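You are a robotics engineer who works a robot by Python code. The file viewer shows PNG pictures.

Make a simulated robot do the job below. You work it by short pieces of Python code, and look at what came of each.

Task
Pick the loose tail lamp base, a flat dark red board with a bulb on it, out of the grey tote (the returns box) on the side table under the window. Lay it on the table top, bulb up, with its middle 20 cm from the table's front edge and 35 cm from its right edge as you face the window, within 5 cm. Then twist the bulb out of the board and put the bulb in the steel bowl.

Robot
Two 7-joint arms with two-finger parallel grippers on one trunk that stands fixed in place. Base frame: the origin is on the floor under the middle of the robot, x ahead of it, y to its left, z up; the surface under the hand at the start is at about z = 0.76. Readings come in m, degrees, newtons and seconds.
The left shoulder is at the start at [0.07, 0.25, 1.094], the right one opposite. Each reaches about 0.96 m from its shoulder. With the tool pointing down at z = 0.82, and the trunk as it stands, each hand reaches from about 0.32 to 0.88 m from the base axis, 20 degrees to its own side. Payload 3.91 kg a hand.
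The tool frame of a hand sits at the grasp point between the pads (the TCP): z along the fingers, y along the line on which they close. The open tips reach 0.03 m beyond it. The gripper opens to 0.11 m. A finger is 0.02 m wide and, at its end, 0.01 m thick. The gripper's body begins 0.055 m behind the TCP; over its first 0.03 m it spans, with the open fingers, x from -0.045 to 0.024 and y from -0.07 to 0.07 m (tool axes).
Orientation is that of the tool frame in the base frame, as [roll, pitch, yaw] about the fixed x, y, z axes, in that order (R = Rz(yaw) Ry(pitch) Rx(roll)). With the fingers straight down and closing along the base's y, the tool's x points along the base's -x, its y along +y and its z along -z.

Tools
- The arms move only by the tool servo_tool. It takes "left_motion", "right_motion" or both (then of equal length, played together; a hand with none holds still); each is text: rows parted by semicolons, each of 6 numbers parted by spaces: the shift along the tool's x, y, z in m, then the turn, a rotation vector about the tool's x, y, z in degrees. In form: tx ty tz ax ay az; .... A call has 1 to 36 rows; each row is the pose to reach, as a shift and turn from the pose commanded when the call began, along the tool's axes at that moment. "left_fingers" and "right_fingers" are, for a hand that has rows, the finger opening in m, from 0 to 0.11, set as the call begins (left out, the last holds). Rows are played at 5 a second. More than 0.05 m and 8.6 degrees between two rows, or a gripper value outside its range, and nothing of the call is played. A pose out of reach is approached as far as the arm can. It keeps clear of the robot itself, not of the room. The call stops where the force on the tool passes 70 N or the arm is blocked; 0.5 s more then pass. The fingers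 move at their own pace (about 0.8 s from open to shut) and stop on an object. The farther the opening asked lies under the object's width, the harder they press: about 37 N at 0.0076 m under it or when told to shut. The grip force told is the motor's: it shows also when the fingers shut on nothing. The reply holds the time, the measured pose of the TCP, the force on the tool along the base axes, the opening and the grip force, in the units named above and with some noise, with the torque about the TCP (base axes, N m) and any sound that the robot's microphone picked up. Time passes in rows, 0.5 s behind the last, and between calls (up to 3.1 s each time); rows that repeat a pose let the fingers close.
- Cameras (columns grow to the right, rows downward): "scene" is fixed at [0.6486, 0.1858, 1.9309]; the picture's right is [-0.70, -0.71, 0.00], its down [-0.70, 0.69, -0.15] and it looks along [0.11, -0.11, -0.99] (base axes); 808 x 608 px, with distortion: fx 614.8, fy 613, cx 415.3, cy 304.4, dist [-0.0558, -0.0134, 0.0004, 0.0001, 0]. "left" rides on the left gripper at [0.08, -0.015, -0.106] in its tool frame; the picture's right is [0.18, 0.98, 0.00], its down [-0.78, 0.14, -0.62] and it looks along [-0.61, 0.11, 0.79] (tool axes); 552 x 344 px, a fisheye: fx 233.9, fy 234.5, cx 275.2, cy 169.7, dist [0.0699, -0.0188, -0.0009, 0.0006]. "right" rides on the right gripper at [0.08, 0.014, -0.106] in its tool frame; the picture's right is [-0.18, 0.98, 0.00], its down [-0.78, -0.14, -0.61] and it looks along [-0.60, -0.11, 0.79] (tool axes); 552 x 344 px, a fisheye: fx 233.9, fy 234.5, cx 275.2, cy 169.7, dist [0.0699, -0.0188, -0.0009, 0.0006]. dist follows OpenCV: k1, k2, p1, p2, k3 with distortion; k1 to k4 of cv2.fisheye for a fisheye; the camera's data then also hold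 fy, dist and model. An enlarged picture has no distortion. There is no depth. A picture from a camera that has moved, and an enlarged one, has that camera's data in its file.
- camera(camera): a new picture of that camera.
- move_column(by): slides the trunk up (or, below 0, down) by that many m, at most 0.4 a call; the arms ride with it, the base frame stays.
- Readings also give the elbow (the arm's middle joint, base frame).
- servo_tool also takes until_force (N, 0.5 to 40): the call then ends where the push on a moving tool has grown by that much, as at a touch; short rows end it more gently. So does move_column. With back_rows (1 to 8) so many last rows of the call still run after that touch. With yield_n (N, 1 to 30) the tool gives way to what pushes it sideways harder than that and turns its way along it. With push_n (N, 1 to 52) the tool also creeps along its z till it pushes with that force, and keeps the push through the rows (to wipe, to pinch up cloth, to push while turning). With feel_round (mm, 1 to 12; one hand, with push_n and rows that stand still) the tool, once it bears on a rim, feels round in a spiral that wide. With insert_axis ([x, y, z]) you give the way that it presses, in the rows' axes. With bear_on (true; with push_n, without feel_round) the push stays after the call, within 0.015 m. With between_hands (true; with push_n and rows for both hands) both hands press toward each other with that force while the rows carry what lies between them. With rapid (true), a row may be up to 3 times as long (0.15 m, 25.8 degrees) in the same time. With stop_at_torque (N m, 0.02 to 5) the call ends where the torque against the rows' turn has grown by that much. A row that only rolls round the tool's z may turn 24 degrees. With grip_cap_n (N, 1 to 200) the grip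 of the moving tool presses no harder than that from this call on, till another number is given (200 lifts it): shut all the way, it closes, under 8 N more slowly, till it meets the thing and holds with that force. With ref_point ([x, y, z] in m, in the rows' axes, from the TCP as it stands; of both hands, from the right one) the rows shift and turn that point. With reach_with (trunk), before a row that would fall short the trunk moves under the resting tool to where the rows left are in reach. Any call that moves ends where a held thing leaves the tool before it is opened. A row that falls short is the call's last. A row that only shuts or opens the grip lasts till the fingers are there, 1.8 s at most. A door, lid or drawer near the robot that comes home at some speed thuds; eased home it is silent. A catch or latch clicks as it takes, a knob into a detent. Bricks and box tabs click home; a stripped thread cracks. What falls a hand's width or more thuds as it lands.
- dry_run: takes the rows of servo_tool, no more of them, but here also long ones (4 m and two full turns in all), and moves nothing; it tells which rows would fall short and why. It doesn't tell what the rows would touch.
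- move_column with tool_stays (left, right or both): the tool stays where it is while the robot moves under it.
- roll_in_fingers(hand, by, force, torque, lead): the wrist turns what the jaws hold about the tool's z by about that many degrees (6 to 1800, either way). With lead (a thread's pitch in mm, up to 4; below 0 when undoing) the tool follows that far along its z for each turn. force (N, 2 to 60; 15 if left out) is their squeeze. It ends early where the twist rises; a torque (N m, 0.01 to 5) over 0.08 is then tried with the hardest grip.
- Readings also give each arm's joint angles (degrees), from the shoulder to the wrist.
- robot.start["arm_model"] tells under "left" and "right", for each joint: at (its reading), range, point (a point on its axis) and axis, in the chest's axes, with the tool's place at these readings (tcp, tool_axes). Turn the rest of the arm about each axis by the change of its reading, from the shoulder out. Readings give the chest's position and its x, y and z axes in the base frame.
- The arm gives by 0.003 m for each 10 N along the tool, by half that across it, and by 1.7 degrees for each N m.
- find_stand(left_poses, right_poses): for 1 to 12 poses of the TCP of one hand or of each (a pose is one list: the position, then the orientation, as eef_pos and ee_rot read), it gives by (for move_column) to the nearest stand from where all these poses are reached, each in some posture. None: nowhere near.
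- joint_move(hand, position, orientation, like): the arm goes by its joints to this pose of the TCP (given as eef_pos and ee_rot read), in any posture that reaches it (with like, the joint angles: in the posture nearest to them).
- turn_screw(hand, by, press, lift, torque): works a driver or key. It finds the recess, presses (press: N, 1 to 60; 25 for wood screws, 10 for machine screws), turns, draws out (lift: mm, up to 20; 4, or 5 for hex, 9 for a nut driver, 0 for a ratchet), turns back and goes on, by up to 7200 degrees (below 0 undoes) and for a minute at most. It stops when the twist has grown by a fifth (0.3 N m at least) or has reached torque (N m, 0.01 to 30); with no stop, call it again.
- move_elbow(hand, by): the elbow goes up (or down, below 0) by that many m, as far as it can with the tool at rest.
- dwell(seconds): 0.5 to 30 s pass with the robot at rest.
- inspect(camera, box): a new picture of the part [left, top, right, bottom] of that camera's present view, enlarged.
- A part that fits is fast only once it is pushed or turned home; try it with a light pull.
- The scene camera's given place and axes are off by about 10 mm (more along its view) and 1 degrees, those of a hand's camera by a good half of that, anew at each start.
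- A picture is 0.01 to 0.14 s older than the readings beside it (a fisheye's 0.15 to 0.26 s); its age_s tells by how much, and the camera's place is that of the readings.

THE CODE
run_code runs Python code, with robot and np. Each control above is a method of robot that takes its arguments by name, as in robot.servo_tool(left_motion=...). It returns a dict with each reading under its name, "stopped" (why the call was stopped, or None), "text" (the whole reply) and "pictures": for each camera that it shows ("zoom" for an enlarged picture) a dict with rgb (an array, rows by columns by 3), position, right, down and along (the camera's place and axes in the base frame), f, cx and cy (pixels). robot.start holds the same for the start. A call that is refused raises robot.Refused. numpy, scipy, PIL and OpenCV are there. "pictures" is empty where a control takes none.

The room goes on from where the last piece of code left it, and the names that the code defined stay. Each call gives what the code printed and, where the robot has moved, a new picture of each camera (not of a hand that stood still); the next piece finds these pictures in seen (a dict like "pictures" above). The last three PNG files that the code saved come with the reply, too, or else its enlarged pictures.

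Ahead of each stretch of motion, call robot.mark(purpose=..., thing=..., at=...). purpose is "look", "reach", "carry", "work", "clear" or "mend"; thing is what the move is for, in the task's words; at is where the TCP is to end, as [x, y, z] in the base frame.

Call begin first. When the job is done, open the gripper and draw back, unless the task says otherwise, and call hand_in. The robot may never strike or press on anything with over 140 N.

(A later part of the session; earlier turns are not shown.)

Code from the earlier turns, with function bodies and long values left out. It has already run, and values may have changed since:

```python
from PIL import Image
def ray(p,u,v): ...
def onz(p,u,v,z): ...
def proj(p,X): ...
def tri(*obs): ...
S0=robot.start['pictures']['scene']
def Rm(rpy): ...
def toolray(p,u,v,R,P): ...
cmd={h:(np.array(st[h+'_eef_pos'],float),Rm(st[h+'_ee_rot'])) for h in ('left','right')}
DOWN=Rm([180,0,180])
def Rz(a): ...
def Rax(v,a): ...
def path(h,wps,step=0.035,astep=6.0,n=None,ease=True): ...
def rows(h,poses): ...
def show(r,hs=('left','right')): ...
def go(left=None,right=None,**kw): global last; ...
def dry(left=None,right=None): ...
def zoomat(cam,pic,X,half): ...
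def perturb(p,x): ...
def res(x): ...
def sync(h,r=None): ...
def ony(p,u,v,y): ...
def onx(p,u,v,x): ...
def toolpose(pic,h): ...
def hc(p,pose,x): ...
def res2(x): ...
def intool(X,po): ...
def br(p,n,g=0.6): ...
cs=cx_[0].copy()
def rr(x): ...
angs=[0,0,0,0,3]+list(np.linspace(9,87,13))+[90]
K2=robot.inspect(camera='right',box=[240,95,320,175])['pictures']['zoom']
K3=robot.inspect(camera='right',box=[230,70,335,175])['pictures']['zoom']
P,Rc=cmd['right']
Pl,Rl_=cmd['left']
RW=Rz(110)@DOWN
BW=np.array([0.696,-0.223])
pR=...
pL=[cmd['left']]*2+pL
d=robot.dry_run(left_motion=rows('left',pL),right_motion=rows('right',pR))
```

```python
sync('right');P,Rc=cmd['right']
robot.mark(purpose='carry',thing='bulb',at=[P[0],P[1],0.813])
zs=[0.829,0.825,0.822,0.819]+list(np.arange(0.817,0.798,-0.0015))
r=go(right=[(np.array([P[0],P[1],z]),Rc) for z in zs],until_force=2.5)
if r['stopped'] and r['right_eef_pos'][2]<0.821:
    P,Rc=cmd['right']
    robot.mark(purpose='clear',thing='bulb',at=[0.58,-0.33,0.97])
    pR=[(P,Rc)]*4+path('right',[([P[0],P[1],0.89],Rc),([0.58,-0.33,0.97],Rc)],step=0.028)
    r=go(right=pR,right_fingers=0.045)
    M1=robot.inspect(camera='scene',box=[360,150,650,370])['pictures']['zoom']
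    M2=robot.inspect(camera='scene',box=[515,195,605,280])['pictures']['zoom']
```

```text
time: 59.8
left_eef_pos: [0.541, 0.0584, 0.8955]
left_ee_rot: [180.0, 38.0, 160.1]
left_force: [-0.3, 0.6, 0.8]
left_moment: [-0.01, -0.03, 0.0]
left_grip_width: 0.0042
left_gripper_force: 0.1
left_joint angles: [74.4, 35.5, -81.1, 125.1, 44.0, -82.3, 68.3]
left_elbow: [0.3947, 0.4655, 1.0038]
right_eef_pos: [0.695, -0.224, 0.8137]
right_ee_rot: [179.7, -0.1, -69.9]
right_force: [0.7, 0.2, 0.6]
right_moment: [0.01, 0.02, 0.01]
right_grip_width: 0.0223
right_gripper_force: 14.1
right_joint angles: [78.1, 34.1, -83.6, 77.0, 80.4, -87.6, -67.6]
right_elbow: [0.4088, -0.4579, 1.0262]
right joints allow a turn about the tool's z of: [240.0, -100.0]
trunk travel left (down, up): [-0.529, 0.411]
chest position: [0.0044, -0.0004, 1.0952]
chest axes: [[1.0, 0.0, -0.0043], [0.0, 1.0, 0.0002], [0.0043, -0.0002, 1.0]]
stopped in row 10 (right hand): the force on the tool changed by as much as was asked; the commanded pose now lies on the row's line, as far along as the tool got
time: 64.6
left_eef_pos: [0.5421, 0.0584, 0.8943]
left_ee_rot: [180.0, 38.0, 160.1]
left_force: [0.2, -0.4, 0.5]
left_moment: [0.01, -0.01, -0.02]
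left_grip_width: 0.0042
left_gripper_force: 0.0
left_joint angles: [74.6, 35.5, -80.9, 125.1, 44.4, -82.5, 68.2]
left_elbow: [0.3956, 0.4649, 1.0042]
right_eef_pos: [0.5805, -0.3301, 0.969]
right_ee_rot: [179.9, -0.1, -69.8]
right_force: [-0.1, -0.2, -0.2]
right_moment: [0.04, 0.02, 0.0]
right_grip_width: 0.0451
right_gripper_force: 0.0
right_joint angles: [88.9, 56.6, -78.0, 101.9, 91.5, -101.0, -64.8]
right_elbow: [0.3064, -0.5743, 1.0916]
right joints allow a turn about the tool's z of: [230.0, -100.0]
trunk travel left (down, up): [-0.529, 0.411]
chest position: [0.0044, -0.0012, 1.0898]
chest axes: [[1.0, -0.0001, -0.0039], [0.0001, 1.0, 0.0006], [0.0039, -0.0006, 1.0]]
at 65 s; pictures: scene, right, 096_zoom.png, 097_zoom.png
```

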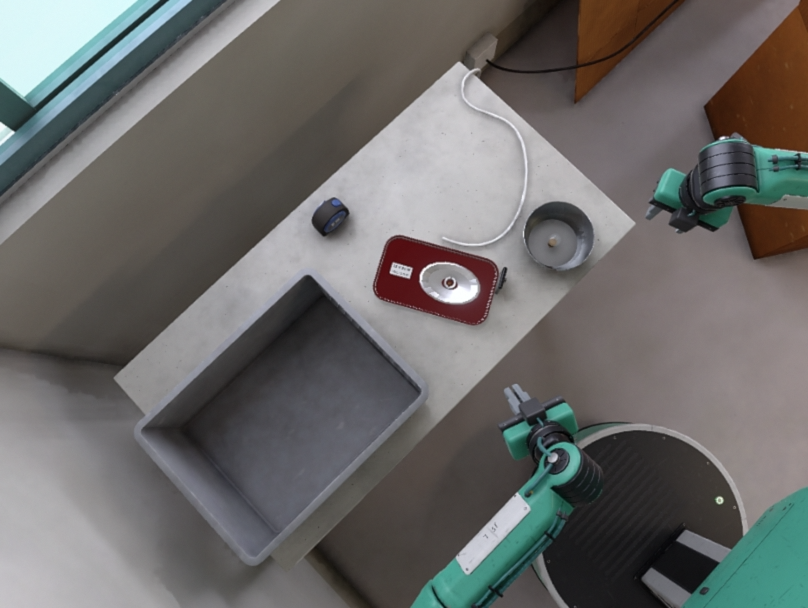

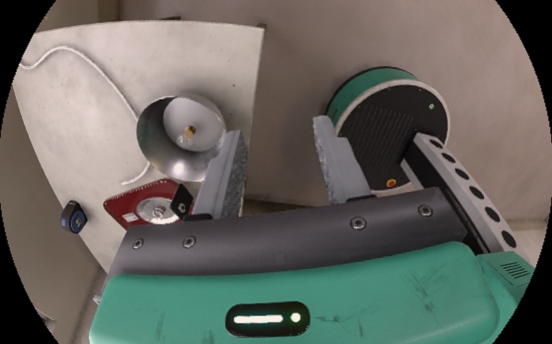

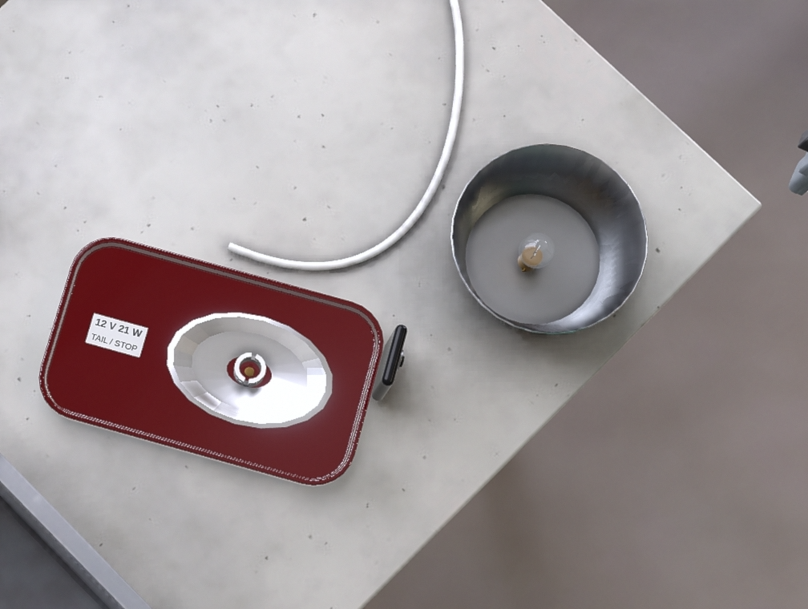

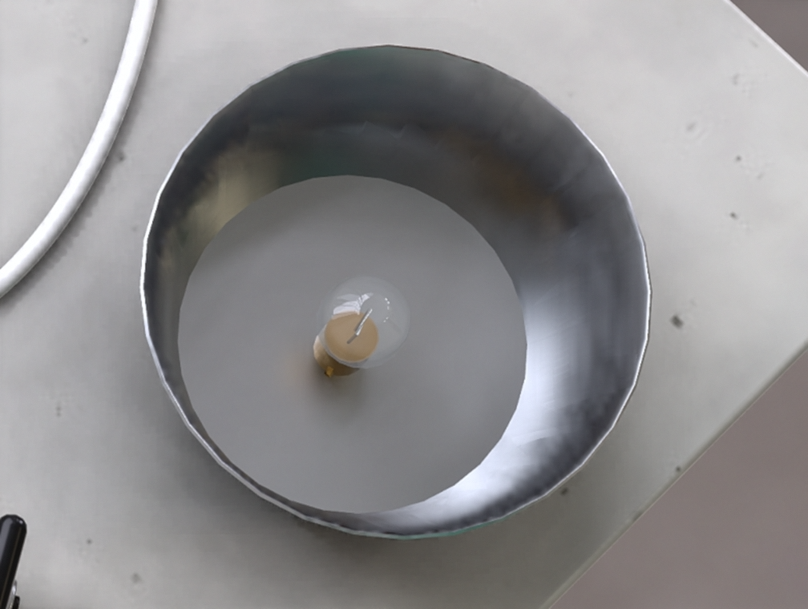

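```python
sync('left')
robot.mark(purpose='clear',thing='tail lamp base',at=[float(x) for x in cmd['left'][0]])
r=robot.servo_tool(left_motion='0 0 0 0 0 0',left_fingers=0.06);print(r['left_grip_width'],r['right_grip_width'])
m1=perturb(M1,cs)
mid=np.mean([onz(m1,*uv,0.764) for uv in [(86,245),(378,317),(339,477),(43,403)]],0);corner=onz(m1,761,204,0.76)
print('middle from front, right edge',(mid-corner)[:2])
S9=robot.camera(camera='scene')['pictures']['scene']
Image.fromarray(((S9['rgb'].astype(int)+S0['rgb'])//2).astype(np.uint8)).save('overlay.png')
```

```text
0.0598 0.0451
middle from front, right edge [0.195  0.3648]
at 65 s; pictures: scene, left, overlay.png
```

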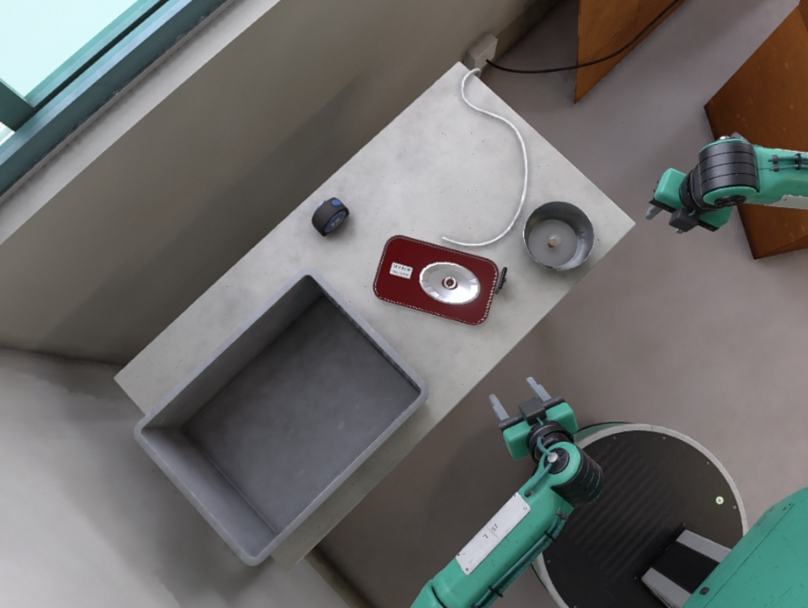

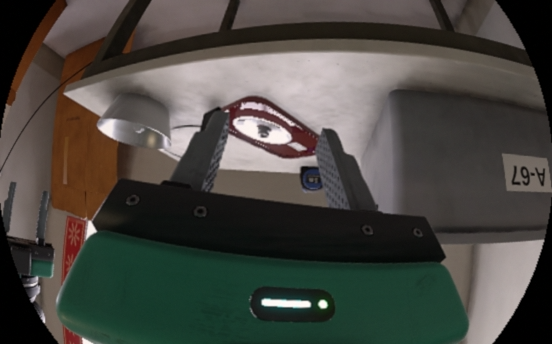

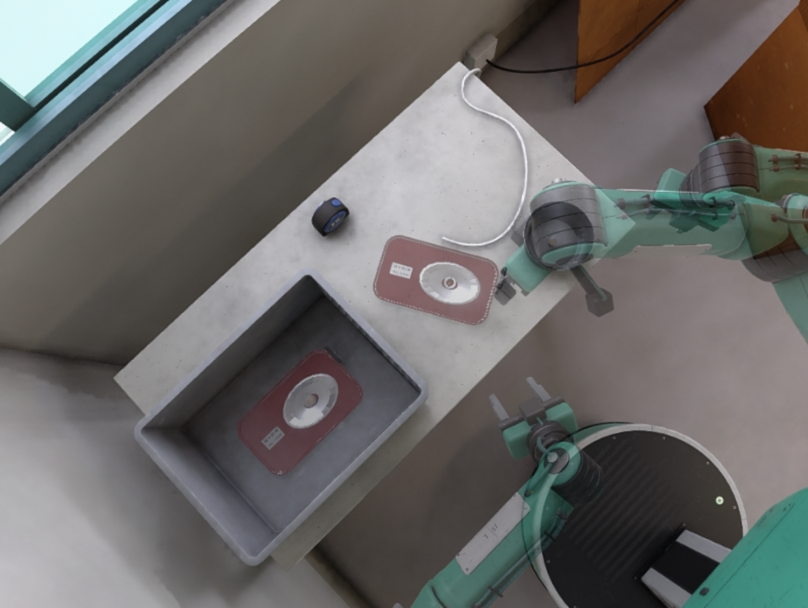

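Request:
hand_in()

```text
Handed in.
```

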